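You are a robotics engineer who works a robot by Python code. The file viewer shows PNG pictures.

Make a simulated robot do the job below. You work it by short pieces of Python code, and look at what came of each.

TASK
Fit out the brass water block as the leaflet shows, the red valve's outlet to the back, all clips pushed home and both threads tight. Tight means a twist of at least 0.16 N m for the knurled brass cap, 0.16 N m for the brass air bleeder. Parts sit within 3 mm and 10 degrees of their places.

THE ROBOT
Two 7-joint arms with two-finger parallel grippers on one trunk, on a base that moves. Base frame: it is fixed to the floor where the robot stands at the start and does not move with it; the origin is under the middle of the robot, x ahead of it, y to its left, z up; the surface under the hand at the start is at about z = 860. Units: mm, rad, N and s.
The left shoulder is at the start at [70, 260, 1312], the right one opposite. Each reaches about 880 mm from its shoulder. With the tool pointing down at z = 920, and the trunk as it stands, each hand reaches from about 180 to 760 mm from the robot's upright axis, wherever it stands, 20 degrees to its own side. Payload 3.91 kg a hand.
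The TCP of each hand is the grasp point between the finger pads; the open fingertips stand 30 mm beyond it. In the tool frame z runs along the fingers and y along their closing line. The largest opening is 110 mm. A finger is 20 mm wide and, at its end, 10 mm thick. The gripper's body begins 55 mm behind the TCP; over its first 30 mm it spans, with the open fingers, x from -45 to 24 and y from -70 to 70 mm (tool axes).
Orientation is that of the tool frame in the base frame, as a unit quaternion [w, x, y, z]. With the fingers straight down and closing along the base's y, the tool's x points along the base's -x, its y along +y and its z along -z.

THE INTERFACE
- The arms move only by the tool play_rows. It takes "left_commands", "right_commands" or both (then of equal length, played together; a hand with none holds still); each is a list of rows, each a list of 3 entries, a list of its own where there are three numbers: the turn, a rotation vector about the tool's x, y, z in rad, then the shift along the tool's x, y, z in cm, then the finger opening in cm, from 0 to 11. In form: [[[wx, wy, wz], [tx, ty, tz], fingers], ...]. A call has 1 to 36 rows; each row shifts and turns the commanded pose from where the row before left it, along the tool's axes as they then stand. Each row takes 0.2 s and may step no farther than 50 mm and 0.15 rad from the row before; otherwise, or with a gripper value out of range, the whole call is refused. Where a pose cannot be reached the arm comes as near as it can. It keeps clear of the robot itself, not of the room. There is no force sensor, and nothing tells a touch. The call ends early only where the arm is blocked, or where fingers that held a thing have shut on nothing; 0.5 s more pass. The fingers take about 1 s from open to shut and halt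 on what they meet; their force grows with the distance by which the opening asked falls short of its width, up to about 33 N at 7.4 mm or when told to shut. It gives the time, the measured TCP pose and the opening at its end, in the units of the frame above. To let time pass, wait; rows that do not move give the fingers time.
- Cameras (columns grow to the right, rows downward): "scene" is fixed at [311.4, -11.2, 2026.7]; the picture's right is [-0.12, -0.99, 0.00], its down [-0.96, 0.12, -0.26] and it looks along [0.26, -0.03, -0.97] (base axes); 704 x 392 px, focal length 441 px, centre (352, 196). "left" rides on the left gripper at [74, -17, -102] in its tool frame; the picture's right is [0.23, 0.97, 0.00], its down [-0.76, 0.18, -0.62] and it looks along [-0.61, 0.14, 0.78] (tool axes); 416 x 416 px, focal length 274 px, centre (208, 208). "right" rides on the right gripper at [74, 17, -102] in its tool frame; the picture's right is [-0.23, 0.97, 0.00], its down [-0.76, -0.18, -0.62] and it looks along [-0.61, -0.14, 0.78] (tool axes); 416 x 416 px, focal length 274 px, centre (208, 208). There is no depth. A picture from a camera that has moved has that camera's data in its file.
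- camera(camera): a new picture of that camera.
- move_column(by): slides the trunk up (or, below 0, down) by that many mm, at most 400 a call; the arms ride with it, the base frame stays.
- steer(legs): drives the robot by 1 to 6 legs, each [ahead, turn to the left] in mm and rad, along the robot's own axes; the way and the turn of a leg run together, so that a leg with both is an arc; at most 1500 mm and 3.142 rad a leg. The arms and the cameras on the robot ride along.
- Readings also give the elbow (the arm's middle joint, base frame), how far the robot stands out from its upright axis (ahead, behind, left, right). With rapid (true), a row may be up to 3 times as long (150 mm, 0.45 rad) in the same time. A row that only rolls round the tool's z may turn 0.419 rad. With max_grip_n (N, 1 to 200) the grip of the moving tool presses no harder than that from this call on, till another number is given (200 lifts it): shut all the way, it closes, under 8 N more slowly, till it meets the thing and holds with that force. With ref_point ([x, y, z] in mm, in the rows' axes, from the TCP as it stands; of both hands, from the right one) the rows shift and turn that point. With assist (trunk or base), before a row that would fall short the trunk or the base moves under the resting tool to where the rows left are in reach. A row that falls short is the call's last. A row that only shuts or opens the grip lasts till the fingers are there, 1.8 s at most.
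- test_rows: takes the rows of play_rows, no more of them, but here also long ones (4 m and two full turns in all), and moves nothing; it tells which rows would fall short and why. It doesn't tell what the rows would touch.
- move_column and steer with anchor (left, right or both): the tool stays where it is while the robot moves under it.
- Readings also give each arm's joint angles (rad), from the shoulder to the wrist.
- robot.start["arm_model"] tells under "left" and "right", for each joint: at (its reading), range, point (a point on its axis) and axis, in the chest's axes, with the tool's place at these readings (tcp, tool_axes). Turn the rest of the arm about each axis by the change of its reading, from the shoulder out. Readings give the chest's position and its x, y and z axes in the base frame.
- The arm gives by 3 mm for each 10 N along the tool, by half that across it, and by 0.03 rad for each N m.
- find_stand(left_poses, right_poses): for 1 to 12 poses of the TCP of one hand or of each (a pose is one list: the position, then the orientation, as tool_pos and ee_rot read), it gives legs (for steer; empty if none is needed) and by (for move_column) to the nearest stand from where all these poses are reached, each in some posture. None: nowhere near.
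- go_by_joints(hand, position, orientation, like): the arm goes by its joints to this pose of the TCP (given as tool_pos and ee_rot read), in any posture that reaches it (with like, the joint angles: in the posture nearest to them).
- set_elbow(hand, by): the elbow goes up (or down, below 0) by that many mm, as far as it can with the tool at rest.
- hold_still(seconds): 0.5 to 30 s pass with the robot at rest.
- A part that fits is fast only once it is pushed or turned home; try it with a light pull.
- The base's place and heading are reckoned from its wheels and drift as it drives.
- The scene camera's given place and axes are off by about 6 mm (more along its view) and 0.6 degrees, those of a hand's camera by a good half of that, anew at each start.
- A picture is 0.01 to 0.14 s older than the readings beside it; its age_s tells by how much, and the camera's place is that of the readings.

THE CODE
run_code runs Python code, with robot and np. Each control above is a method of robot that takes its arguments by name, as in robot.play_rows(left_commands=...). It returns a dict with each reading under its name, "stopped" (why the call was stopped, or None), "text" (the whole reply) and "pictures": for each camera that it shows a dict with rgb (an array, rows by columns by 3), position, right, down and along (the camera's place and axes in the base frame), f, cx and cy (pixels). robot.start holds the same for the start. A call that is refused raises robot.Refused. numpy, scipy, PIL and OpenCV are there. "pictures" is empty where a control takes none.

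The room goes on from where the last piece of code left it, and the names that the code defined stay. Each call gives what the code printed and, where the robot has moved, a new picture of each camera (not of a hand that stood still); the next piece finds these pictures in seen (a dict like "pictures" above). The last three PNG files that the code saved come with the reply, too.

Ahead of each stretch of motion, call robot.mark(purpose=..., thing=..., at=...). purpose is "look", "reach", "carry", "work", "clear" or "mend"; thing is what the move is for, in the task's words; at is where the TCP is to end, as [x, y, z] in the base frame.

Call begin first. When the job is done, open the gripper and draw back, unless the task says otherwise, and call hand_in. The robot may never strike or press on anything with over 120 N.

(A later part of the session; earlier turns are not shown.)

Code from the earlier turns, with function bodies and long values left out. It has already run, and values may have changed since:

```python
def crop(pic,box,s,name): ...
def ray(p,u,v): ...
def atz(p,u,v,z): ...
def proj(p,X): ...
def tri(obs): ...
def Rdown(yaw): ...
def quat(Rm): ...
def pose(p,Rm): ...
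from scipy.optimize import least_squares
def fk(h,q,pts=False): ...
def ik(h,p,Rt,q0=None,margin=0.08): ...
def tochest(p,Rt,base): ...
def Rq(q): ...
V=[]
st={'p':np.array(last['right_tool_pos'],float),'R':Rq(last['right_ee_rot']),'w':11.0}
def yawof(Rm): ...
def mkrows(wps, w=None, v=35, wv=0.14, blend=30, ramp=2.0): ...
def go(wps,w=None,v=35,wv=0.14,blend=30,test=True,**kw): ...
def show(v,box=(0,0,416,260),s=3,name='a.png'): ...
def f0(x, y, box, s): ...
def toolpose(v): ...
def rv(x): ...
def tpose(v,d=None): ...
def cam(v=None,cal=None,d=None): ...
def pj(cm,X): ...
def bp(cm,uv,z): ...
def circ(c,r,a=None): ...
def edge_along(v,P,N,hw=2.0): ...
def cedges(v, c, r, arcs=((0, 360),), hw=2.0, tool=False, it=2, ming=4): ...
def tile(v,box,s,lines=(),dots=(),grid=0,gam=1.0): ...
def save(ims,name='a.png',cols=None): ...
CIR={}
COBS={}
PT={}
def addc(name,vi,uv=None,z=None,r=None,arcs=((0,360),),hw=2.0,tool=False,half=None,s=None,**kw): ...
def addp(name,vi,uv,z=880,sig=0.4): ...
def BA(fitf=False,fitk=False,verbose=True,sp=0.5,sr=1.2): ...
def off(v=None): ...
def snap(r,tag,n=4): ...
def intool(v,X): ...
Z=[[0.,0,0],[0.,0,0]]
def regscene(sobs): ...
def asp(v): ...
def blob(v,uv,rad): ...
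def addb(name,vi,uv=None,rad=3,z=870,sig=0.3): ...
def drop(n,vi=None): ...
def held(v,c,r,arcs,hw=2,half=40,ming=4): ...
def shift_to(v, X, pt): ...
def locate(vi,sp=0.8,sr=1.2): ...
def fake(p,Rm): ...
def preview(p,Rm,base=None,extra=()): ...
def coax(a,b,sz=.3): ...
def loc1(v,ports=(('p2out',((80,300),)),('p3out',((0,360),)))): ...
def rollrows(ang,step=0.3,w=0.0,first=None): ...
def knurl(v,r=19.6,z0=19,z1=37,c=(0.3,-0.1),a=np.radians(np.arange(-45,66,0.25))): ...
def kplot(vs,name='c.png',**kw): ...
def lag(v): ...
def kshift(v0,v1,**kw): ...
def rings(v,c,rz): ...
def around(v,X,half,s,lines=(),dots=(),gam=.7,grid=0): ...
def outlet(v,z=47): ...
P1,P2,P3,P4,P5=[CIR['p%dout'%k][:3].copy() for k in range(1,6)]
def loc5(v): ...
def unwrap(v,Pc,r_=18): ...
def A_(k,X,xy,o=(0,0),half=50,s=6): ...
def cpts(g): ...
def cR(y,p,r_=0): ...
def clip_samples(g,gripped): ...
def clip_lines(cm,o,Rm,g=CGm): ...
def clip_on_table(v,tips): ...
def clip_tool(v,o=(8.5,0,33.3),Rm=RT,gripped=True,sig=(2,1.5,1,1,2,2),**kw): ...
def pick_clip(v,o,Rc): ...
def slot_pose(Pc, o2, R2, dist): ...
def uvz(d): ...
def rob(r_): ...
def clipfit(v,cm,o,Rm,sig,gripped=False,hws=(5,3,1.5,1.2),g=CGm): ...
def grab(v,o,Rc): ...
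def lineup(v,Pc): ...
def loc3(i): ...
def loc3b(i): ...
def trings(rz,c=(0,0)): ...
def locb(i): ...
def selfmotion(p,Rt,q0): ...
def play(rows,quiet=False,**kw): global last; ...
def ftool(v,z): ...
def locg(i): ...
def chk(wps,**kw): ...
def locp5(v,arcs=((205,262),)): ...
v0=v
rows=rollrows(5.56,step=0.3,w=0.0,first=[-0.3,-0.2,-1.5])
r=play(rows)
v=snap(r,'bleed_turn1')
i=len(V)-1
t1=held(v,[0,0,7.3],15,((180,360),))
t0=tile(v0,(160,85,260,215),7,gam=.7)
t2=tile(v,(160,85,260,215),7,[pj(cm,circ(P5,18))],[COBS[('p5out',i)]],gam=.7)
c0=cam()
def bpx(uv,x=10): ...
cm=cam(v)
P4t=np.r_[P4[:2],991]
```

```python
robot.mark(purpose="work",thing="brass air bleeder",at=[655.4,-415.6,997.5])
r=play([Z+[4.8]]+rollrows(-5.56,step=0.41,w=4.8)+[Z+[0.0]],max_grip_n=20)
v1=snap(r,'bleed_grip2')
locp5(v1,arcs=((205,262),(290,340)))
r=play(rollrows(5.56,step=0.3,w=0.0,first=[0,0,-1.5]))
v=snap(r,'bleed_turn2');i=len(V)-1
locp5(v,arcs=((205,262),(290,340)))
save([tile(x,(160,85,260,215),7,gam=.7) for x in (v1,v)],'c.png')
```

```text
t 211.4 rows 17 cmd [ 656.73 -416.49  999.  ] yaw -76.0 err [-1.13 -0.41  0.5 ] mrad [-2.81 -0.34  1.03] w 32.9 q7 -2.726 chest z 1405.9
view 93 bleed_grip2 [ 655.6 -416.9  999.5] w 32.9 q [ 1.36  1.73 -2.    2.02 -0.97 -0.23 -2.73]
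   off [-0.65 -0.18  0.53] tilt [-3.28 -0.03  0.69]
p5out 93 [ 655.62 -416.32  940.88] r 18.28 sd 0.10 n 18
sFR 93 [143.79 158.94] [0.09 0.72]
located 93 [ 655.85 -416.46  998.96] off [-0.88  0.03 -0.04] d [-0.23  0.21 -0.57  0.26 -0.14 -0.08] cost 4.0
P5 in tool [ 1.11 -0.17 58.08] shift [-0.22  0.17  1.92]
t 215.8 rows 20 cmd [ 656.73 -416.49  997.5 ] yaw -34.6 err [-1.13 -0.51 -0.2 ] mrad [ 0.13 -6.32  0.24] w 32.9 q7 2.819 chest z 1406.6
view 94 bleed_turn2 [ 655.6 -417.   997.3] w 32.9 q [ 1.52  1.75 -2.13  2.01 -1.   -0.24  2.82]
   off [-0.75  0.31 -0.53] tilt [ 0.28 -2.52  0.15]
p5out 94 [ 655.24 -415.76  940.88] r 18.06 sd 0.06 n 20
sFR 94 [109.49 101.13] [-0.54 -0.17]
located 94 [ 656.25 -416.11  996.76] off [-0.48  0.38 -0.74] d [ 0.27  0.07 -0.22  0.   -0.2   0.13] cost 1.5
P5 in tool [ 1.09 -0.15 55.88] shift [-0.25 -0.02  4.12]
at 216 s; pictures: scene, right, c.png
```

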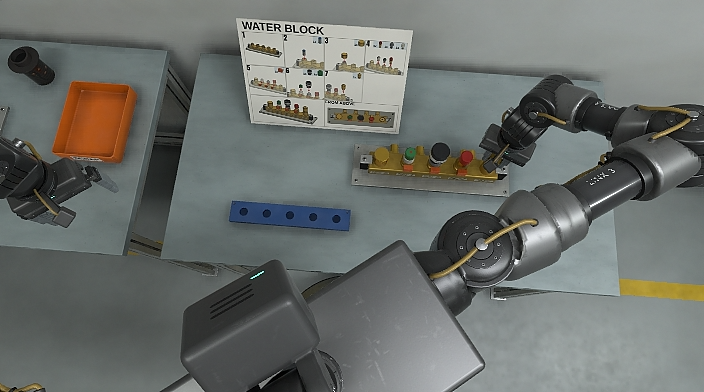

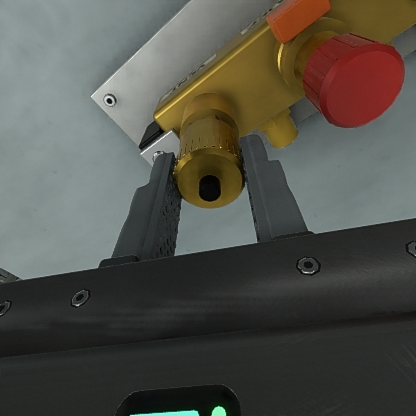

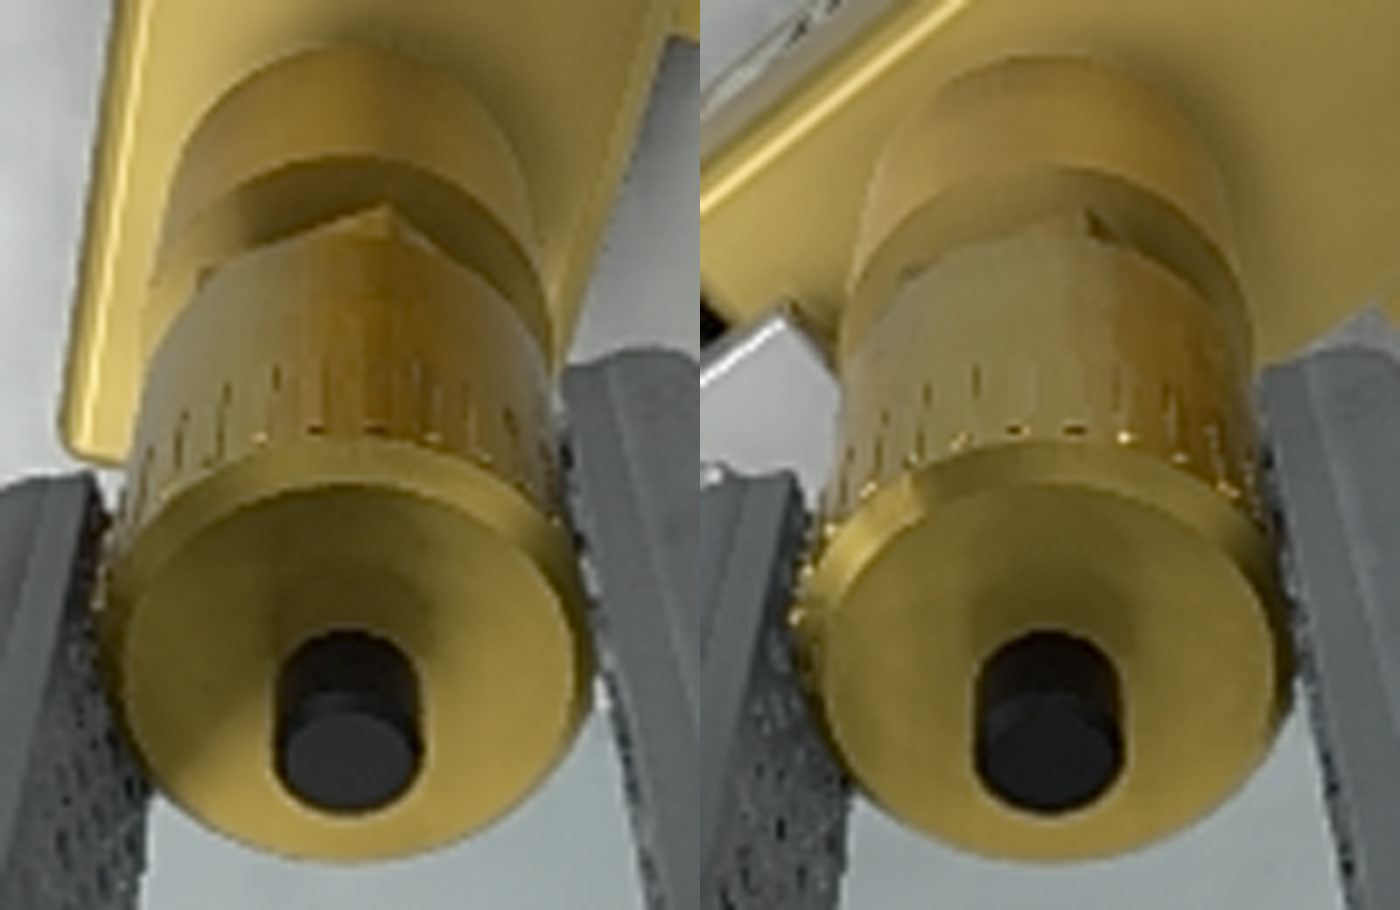

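```python
for z in (50,52,53,54,55.9):
    X=bp(cam(),np.array([160+386/7-0.5,85+204/7-0.5]),z);print(z,X,np.hypot(X[0]-1.09,X[1]+0.1))
robot.mark(purpose="work",thing="brass air bleeder",at=[655.4,-415.6,996.0])
r=play([Z+[4.8]]+rollrows(-5.56,step=0.41,w=4.8)+[Z+[0.0]],max_grip_n=20)
v1=snap(r,'bleed_grip3')
locp5(v1,arcs=((205,262),(290,340)))
r=play(rollrows(5.56,step=0.3,w=0.0,first=[0,0,-1.5]))
v=snap(r,'bleed_turn3');i=len(V)-1
locp5(v,arcs=((205,262),(290,340)))
print('lag',lag(v1),lag(v))
save([tile(x,(160,85,260,215),7,gam=.7) for x in (v1,v)],'c.png')
```

```text
50 [17.24  6.44 50.  ] 17.42441011391091
52 [16.53  6.32 52.  ] 16.726094673506903
53 [16.18  6.26 53.  ] 16.377491450030448
54 [15.83  6.2  54.  ] 16.02929005728395
55.9 [15.16  6.09 55.9 ] 15.368912247177494
t 220.7 rows 17 cmd [ 656.73 -416.49  997.5 ] yaw -76.0 err [-2.33 -1.61  0.7 ] mrad [-1.58  1.23  2.26] w 33.4 q7 -2.723 chest z 1405.6
view 95 bleed_grip3 [ 654.4 -418.1  998.2] w 33.4 q [ 1.3   1.73 -1.96  2.02 -0.95 -0.23 -2.72]
   off [-1.16 -1.86  0.55] tilt [-3.43  0.63 -0.7 ]
p5out 95 [ 651.22 -420.38  940.88] r 18.67 sd 0.30 n 11
sFR 95 [143.7  158.82] [-0.19  1.42]
located 95 [ 659.43 -414.05  999.56] off [2.7  2.44 2.06] d [ 3.86  4.31  1.5  -0.75  1.03 -0.1 ] cost 111.7
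P5 in tool [-0.32 -4.11 58.69] shift [-3.69 -2.17  1.32]
t 225.1 rows 20 cmd [ 656.73 -416.49  996.  ] yaw -34.6 err [ 0.07  0.29 -0.2 ] mrad [ 1.32 -2.5  -4.18] w 33.4 q7 2.822 chest z 1406.5
view 96 bleed_turn3 [ 656.8 -416.2  995.8] w 33.4 q [ 1.54  1.74 -2.15  2.01 -1.   -0.24  2.82]
   off [ 0.18  0.17 -0.26] tilt [-0.46 -2.49 -4.7 ]
p5out 96 [ 655.39 -415.31  940.88] r 17.85 sd 0.09 n 21
sFR 96 [108.88 101.06] [ 0.07 -0.19]
located 96 [ 656.81 -416.45  995.69] off [ 0.08  0.04 -0.31] d [-0.1  -0.12 -0.06 -0.1  -0.18  0.23] cost 3.2
P5 in tool [ 1.76 -0.15 54.8 ] shift [-0.81  0.37  5.19]
lag -0.7949129324451787 -4.472605602373373
at 225 s; pictures: scene, c.png
```

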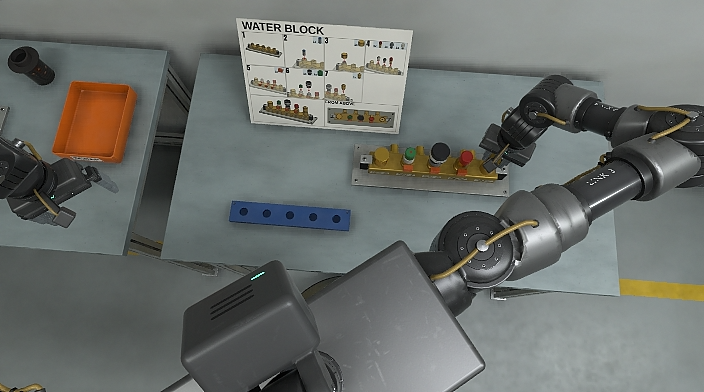

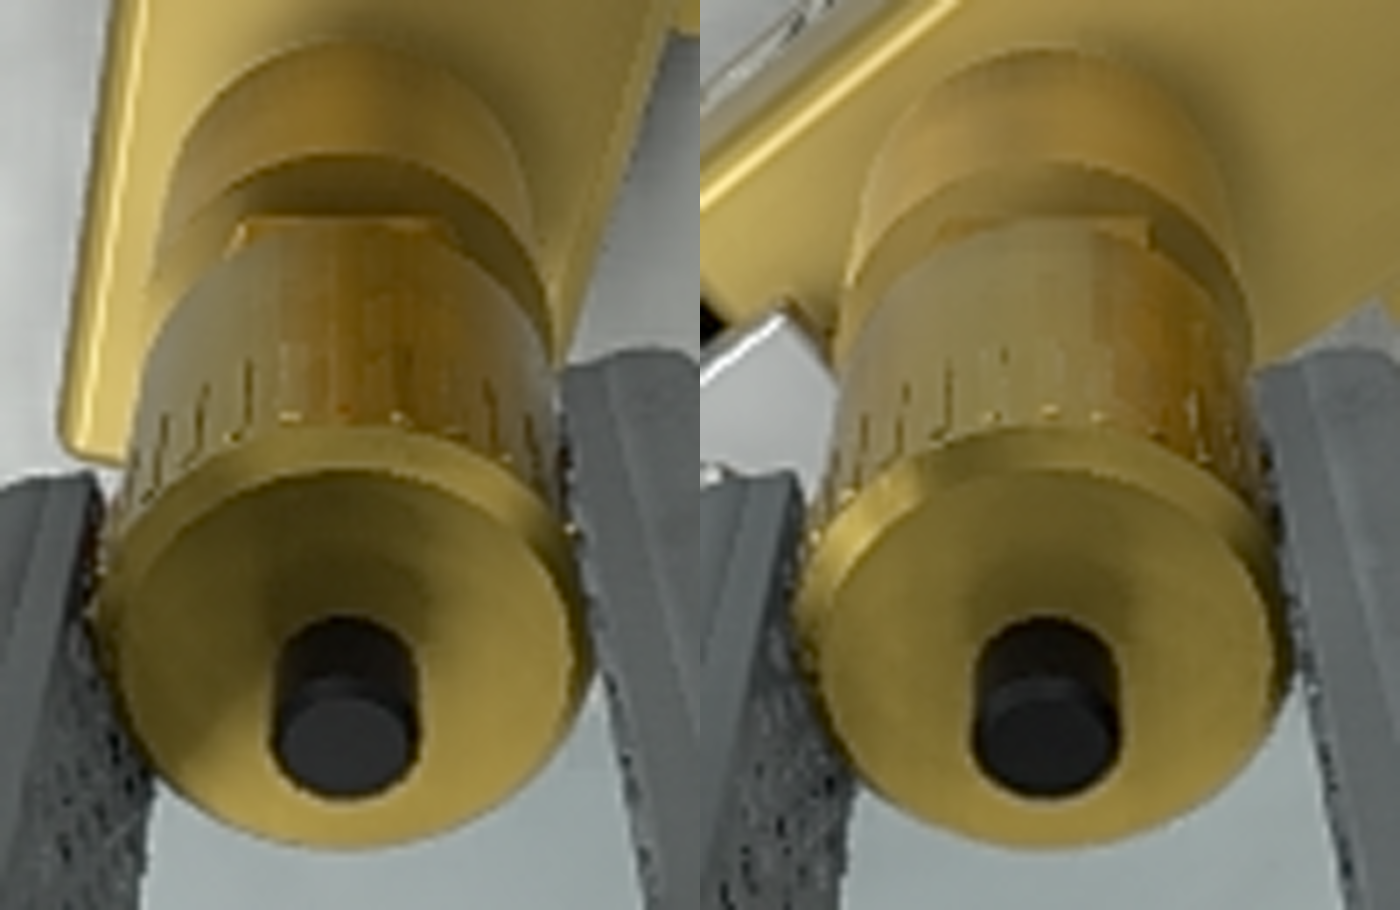

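```python
def btop(v):
    E,c2,r2,s_=cedges(v,[1,0,7],15,((180,360),(50,130)),2,tool=True,ming=4)
    def f(x):
        X=bp(cam(),E,x[2]);return np.hypot(X[:,0]-x[0],X[:,1]-x[1])-14.95
    s=least_squares(f,[1,0,7],loss='soft_l1',f_scale=0.1)
    # height given that the top is on the port's axis
    cm=cam(v);u=pj(cam(),s.x)
    g=least_squares(lambda z:pj(cm,np.r_[P5[:2],z[0]])-u,[990.])
    p,Rm=tpose(v);return s.x,(p+Rm@s.x),g.x
V[95]['d']=np.zeros(6)
for k in range(91,97): print(k,V[k]['tag'],*btop(V[k]))
```

```text
91 bleed_in [1.22 0.05 7.23] [ 655.73 -414.5   995.24] [993.55]
92 bleed_turn1 [0.82 0.07 7.88] [ 655.03 -415.13  992.62] [991.69]
93 bleed_grip2 [1.6  0.04 6.15] [ 655.5  -414.92  992.81] [991.78]
94 bleed_turn2 [1.57 0.08 6.2 ] [ 655.02 -415.15  990.55] [989.65]
95 bleed_grip3 [2.12 0.02 7.01] [ 655.08 -416.32  991.04] [992.13]
96 bleed_turn3 [2.01 0.05 7.27] [ 655.2  -415.27  988.41] [987.81]
at 225 s; pictures: none, as the robot has not moved
```

```python
robot.mark(purpose="work",thing="brass air bleeder",at=[655.4,-415.6,995.0])
back=rollrows(-4.84,step=0.41,w=4.8)
r=play([[[0,0,0],[float(x) for x in st['R'].T@np.array([-0.5,0.6,0])/10],4.8],Z+[4.8],Z+[4.8]]+back+[Z+[0.0]],max_grip_n=22) if False else None
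r=play([Z+[4.8]]+rollrows(-4.84,step=0.32,w=4.8,first=[-0.5,0.6,0])+[Z+[0.0]],max_grip_n=22)
v1=snap(r,'bleed_grip4')
r=play(rollrows(2.6,step=0.28,w=0.0,first=[0,0,-0.8]))
v=snap(r,'bleed_turn4');i=len(V)-1
print('lag',lag(v1),lag(v));print(btop(v1),btop(v))
save([tile(x,(160,85,260,215),7,gam=.7) for x in (v1,v)],'c.png')
```

```text
t 230.9 rows 19 cmd [ 656.23 -415.89  996.  ] yaw -117.3 err [-0.73 -0.21  1.2 ] mrad [-4.46 -0.37  3.19] w 33.0 q7 -2.009 chest z 1407.5
view 97 bleed_grip4 [ 655.5 -416.1  997.2] w 33.0 q [ 1.35  1.72 -2.01  2.02 -0.95 -0.24 -2.01]
   off [-0.15 -0.07  0.29] tilt [-3.82 -2.17  0.61]
t 233.7 rows 11 cmd [ 656.23 -415.89  995.2 ] yaw 93.8 err [-1.43  0.49 -0.6 ] mrad [-0.   -0.    9.04] w 33.0 q7 0.574 chest z 1408.0
view 98 bleed_turn4 [ 654.8 -415.4  994.6] w 33.0 q [ 1.48  1.74 -2.11  2.01 -0.98 -0.24  0.57]
   off [-0.93  0.1  -0.15] tilt [ 1.74 -1.16  5.93]
lag 0.6080733919365687 5.932032987905675
(array([1.32, 0.01, 6.93]), array([ 656.7 , -414.82,  989.36]), array([987.2])) (array([-0.83, -0.1 ,  8.04]), array([ 655.35, -414.94,  987.01]), array([987.96]))
at 234 s; pictures: scene, right, c.png
```

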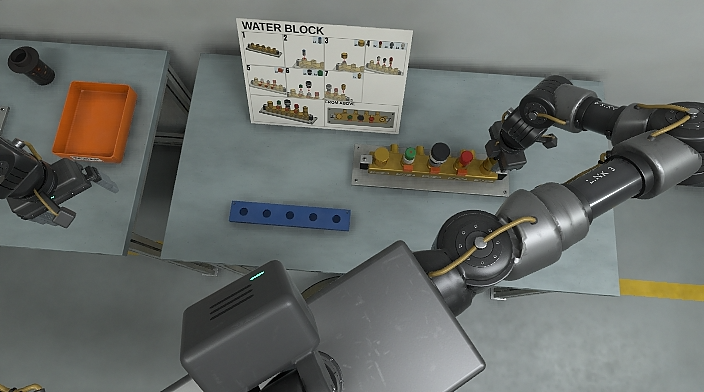

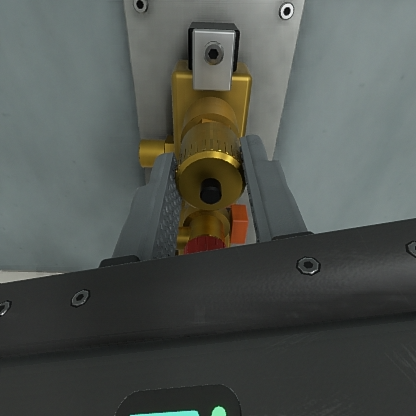

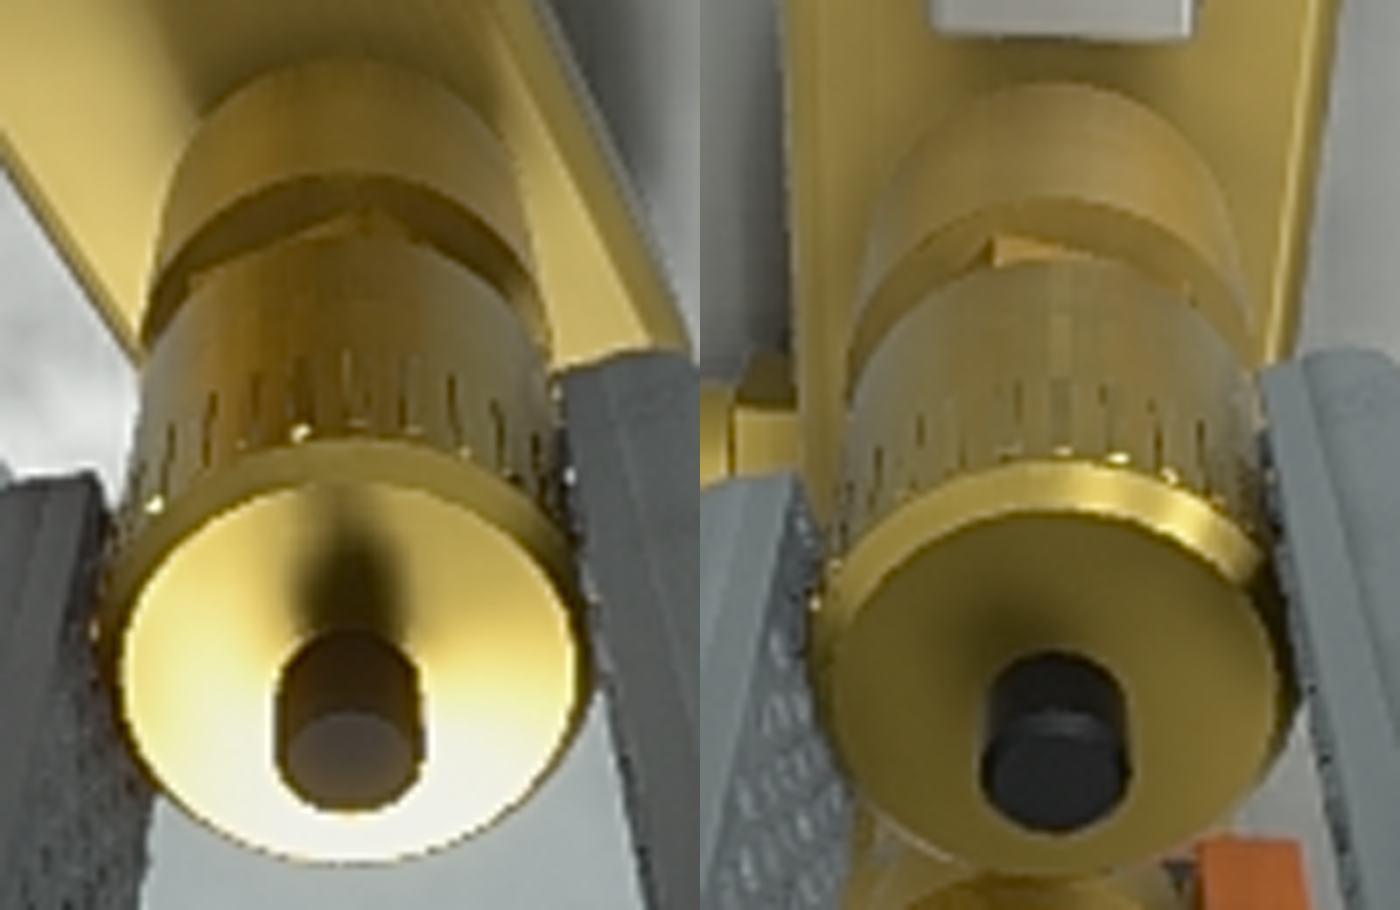

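```python
def locR(v):
    i=len(V)-1 if v is V[-1] else [k for k in range(len(V)) if V[k] is v][0]
    cm=cam(v);v['d']=np.zeros(6)
    addc('p5out',i,arcs=((205,255),(295,335)),hw=1.5,ming=2)
    for n,mm in (('sCR',4.0),('sFR',3.3),('sBR',3.3)):
        u=pj(cm,PT[n]);dep=((PT[n]-cm[0])@cm[1])[2]
        if 8<u[0]<408 and 7<u[1]<115: addb(n,i,rad=mm*274/dep)
    locate(i,sr=3)
va=v;locR(va)
r=play([Z+[0.0]]+rollrows(0.26,step=0.1,w=0.0),max_grip_n=27)
v=snap(r,'bleed_snug');locR(v)
print('lag',lag(va),lag(v));print(btop(va),btop(v))
save([tile(x,(160,85,260,215),7,gam=.7) for x in (va,v)],'c.png')
```

```text
p5out 98 [ 655.43 -414.74  940.88] r 17.97 sd 0.08 n 17
sCR 98 [213.42  54.05] [0.26 1.31]
sFR 98 [287.05  11.32] [-0.16  0.96]
located 98 [ 655.36 -416.55  994.47] off [-0.87 -0.65 -0.73] d [ 0.06 -0.76 -0.58  1.31  0.95 -1.12] cost 5.6
t 235.1 rows 5 cmd [ 656.23 -415.89  995.2 ] yaw 78.9 err [-1.63  0.89 -0.4 ] mrad [-3.09 -2.54  9.92] w 33.2 q7 0.838 chest z 1407.6
view 99 bleed_snug [ 654.6 -415.   994.8] w 33.2 q [ 1.46  1.73 -2.1   2.02 -0.98 -0.25  0.84]
   off [-1.41  0.67  0.16] tilt [-5.12 -0.89 10.06]
p5out 99 [ 655.06 -414.67  940.88] r 17.85 sd 0.08 n 16
sCR 99 [194.   56.1] [1.39 1.18]
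sBR 99 [122.23  30.12] [1.72 0.93]
located 99 [ 655.   -416.2   995.01] off [-1.23 -0.31 -0.19] d [ 0.18 -0.97 -0.35 -0.08 -2.92  2.02] cost 8.6
lag 4.810627320361874 12.072665043623534
(array([-0.83, -0.1 ,  8.04]), array([ 655.4 , -415.69,  986.43]), array([986.3])) (array([-0.97, -0.19,  8.68]), array([ 655.39, -415.32,  986.33]), array([986.7]))
at 235 s; pictures: scene, right, c.png
```

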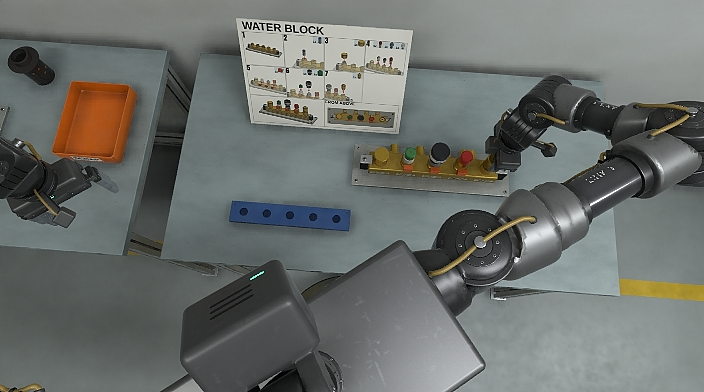

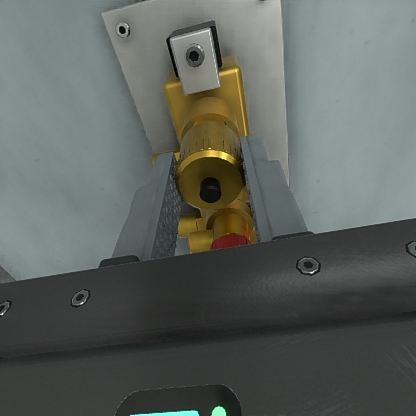

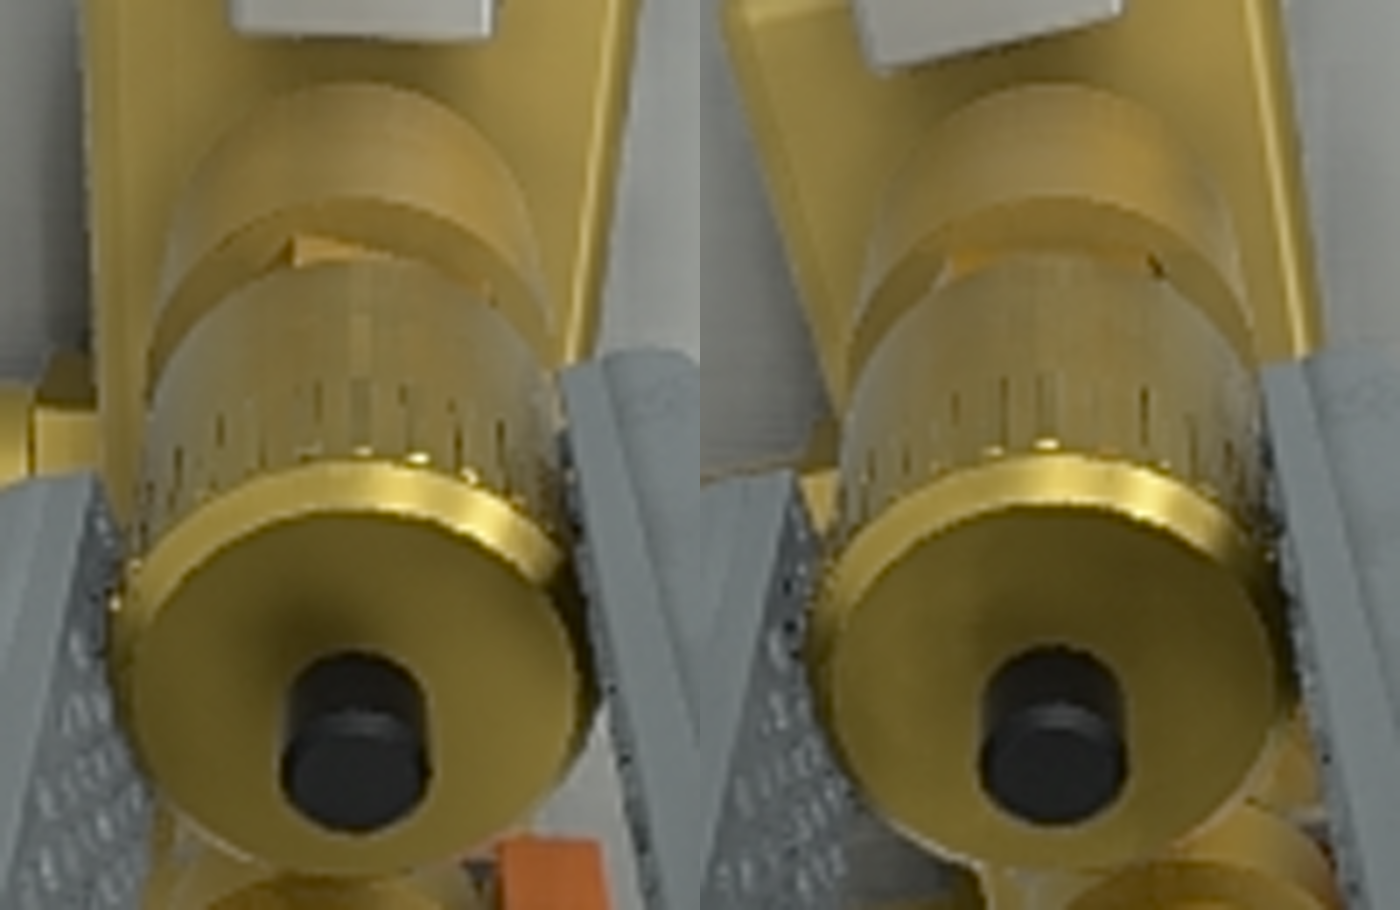

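```python
vb_=v
for cand in ([640,-470,1110],[620,-490,1110],[655,-450,1095]):
    rows=mkrows([([655.8,-416,1045],st['R']),(cand,st['R'])],w=6.0,v=35,blend=20)
    print(cand,robot.test_rows(right_commands=rows)['text'])
robot.mark(purpose="clear",thing="brass air bleeder",at=[635,-490,1110])
r=play([Z+[5.0]])
v=snap(r,'bleed_open');locR(v)
print('lag',lag(vb_),lag(v));print(btop(v))
save([tile(x,(100,0,300,215),4,gam=.7) for x in (vb_,v)],'c.png')
```

```text
[640, -470, 1110] every row is in reach
[620, -490, 1110] every row is in reach
[655, -450, 1095] every row is in reach
t 235.9 rows 1 cmd [ 656.23 -415.89  995.2 ] yaw 78.9 err [-3.43 -1.11  2.1 ] mrad [-0.   -0.   -2.88] w 50.2 q7 0.845 chest z 1407.6
view 100 bleed_open [ 652.8 -417.   997.3] w 50.2 q [ 1.46  1.74 -2.1   2.01 -0.98 -0.24  0.84]
   off [-2.57 -1.18  1.77] tilt [-0.16  0.98 -2.26]
p5out 100 [ 655.21 -415.33  940.88] r 18.09 sd 0.06 n 18
sCR 100 [191.2   57.23] [ 0.28 -1.18]
sBR 100 [119.77  32.26] [ 0.11 -0.98]
located 100 [ 653.96 -416.97  995.84] off [-2.27 -1.08  0.64] d [ 0.31  0.1  -1.13  2.1  -2.12  1.2 ] cost 10.6
lag 12.072665043623534 -1.0536719726068744
(array([2.25, 0.83, 3.33]), array([ 652.71, -419.01,  992.51]), array([986.24]))
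at 236 s; pictures: scene, right, c.png
```

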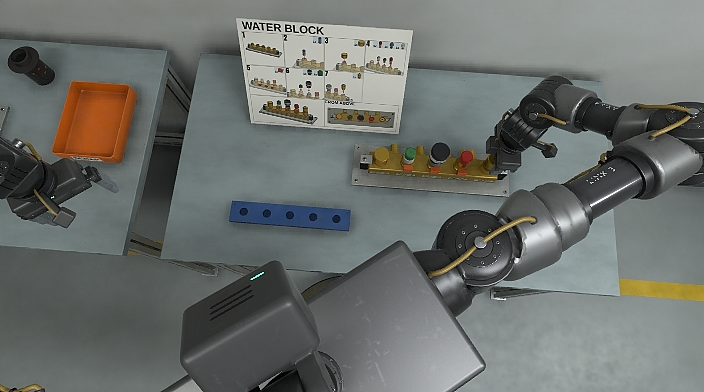

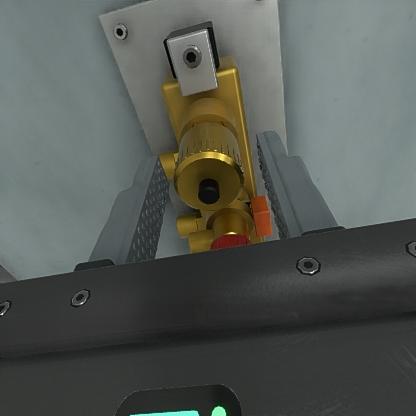

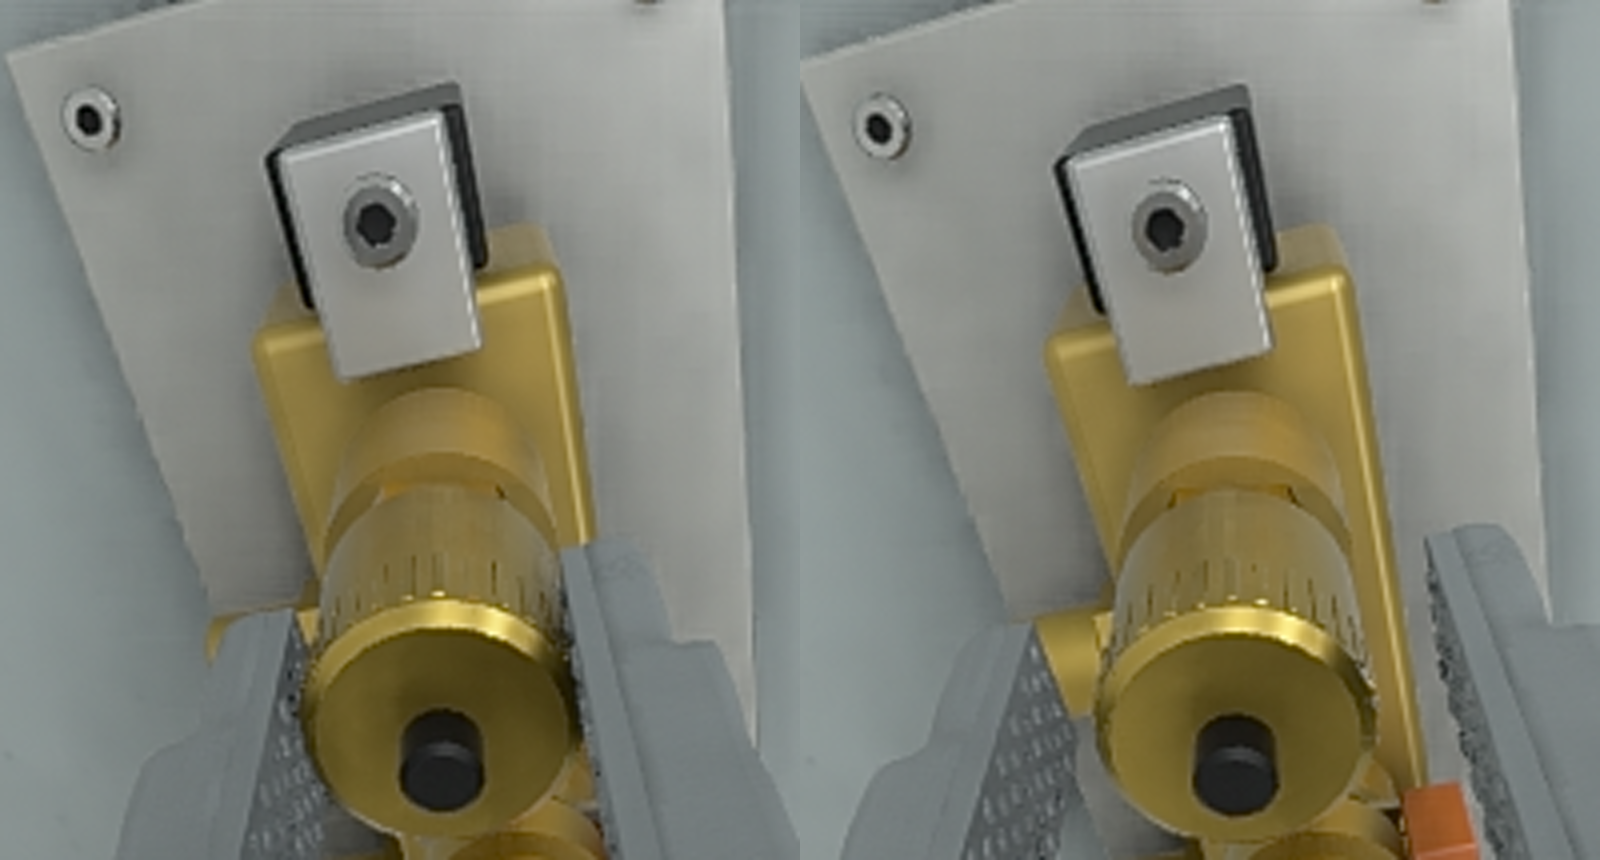

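```python
robot.mark(purpose="clear",thing="brass air bleeder",at=[645,-500,1120])
r=go([([657,-416,1050],st['R']),([645,-500,1120],st['R'])],w=6.0,v=35,blend=20)
v=snap(r,'final')
from PIL import Image
acc=np.mean([robot.camera(camera='scene')['pictures']['scene']['rgb'].astype(float) for _ in range(6)],0).astype(np.uint8)
a=Image.fromarray(acc[125:210,340:525]).resize((185*8,85*8),Image.LANCZOS)
b=Image.fromarray(acc[10:140,230:420]).resize((190*8,130*8),Image.LANCZOS)
a.save('f1.png');b.save('f2.png')
```

```text
t 238.2 rows 7 cmd [ 645. -500. 1120.] yaw 78.9 err [-2.6  0.9 -1.3] mrad [-1.27  1.54 -1.34] w 60.1 q7 0.654 chest z 1406.3
view 101 final [ 642.4 -499.1 1118.7] w 60.1 q [ 1.15  2.   -1.48  2.   -1.24  0.04  0.65]
   off [-1.3   0.17 -1.  ] tilt [-0.74  1.81 -1.4 ]
at 238 s; pictures: scene, right, f1.png, f2.png
```

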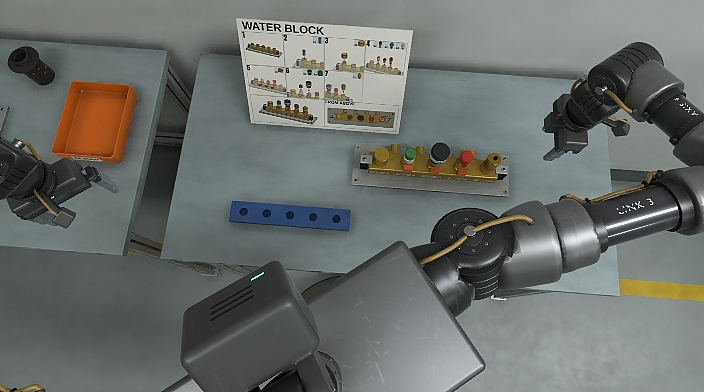

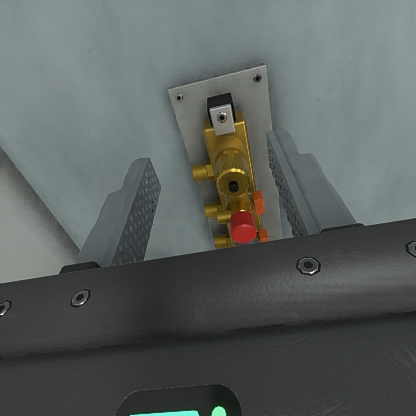

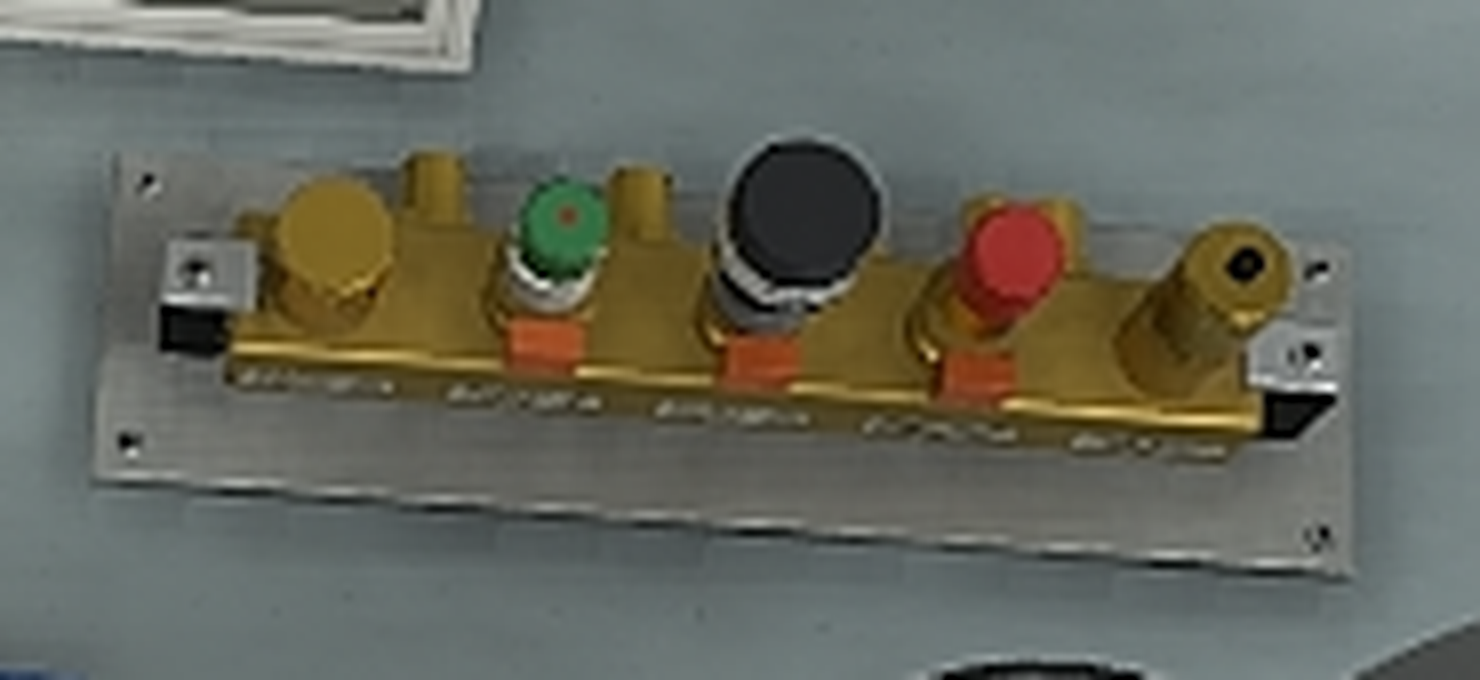

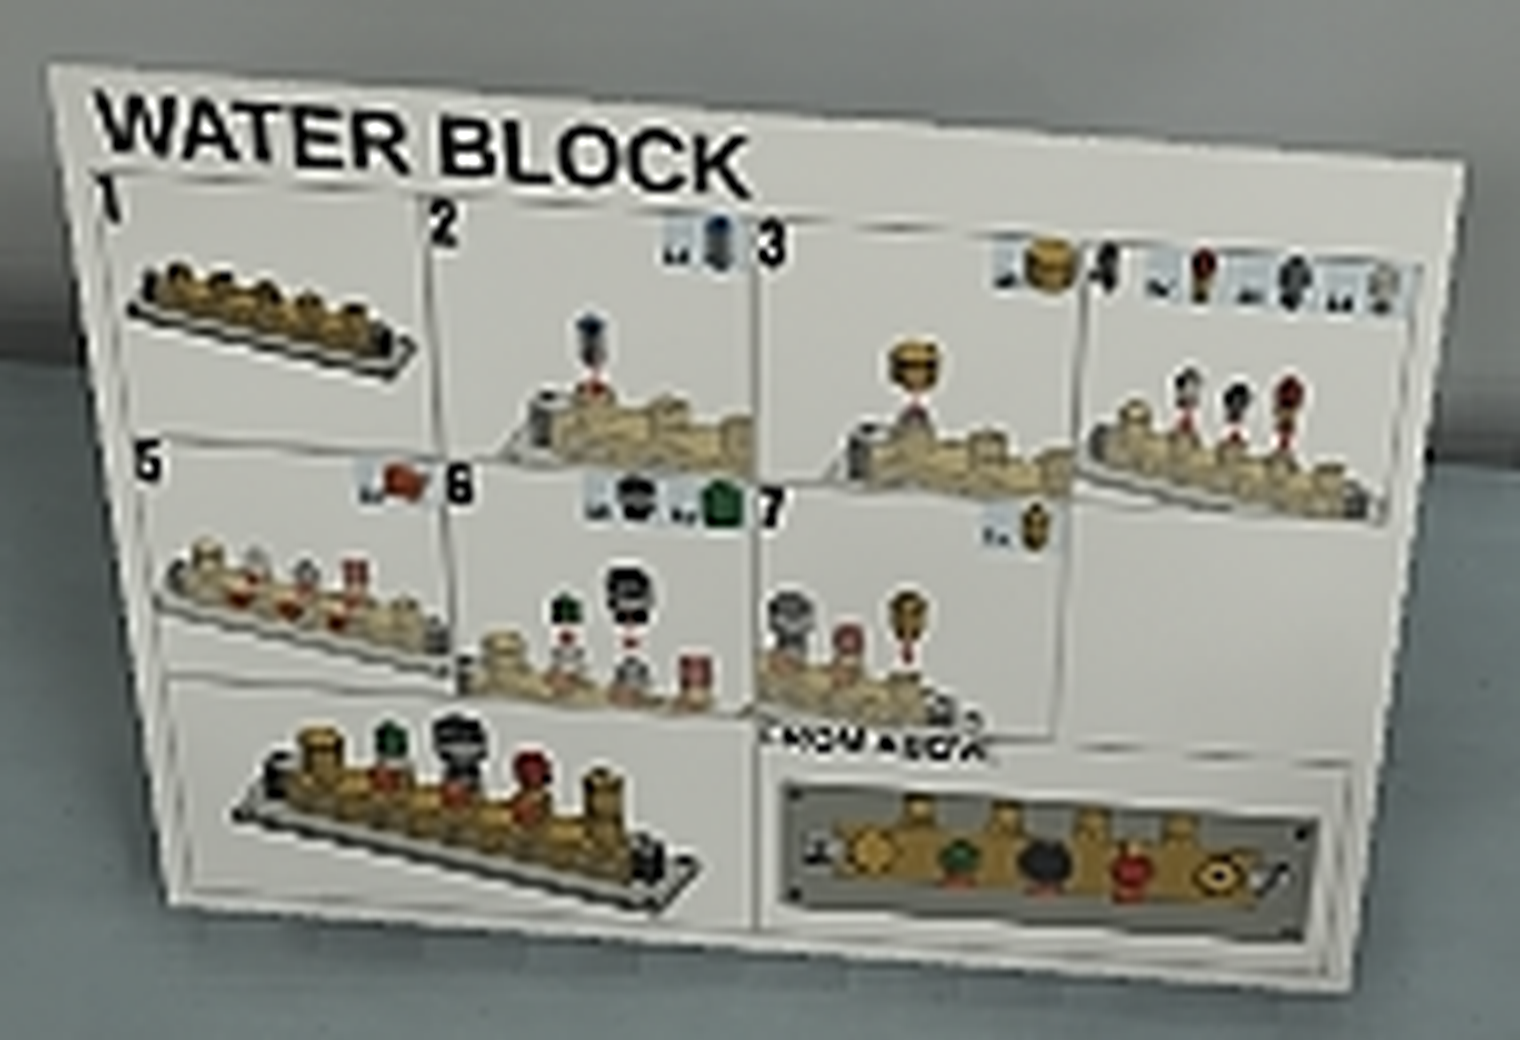

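Request:
hand_in()

```text
Handed in.
```

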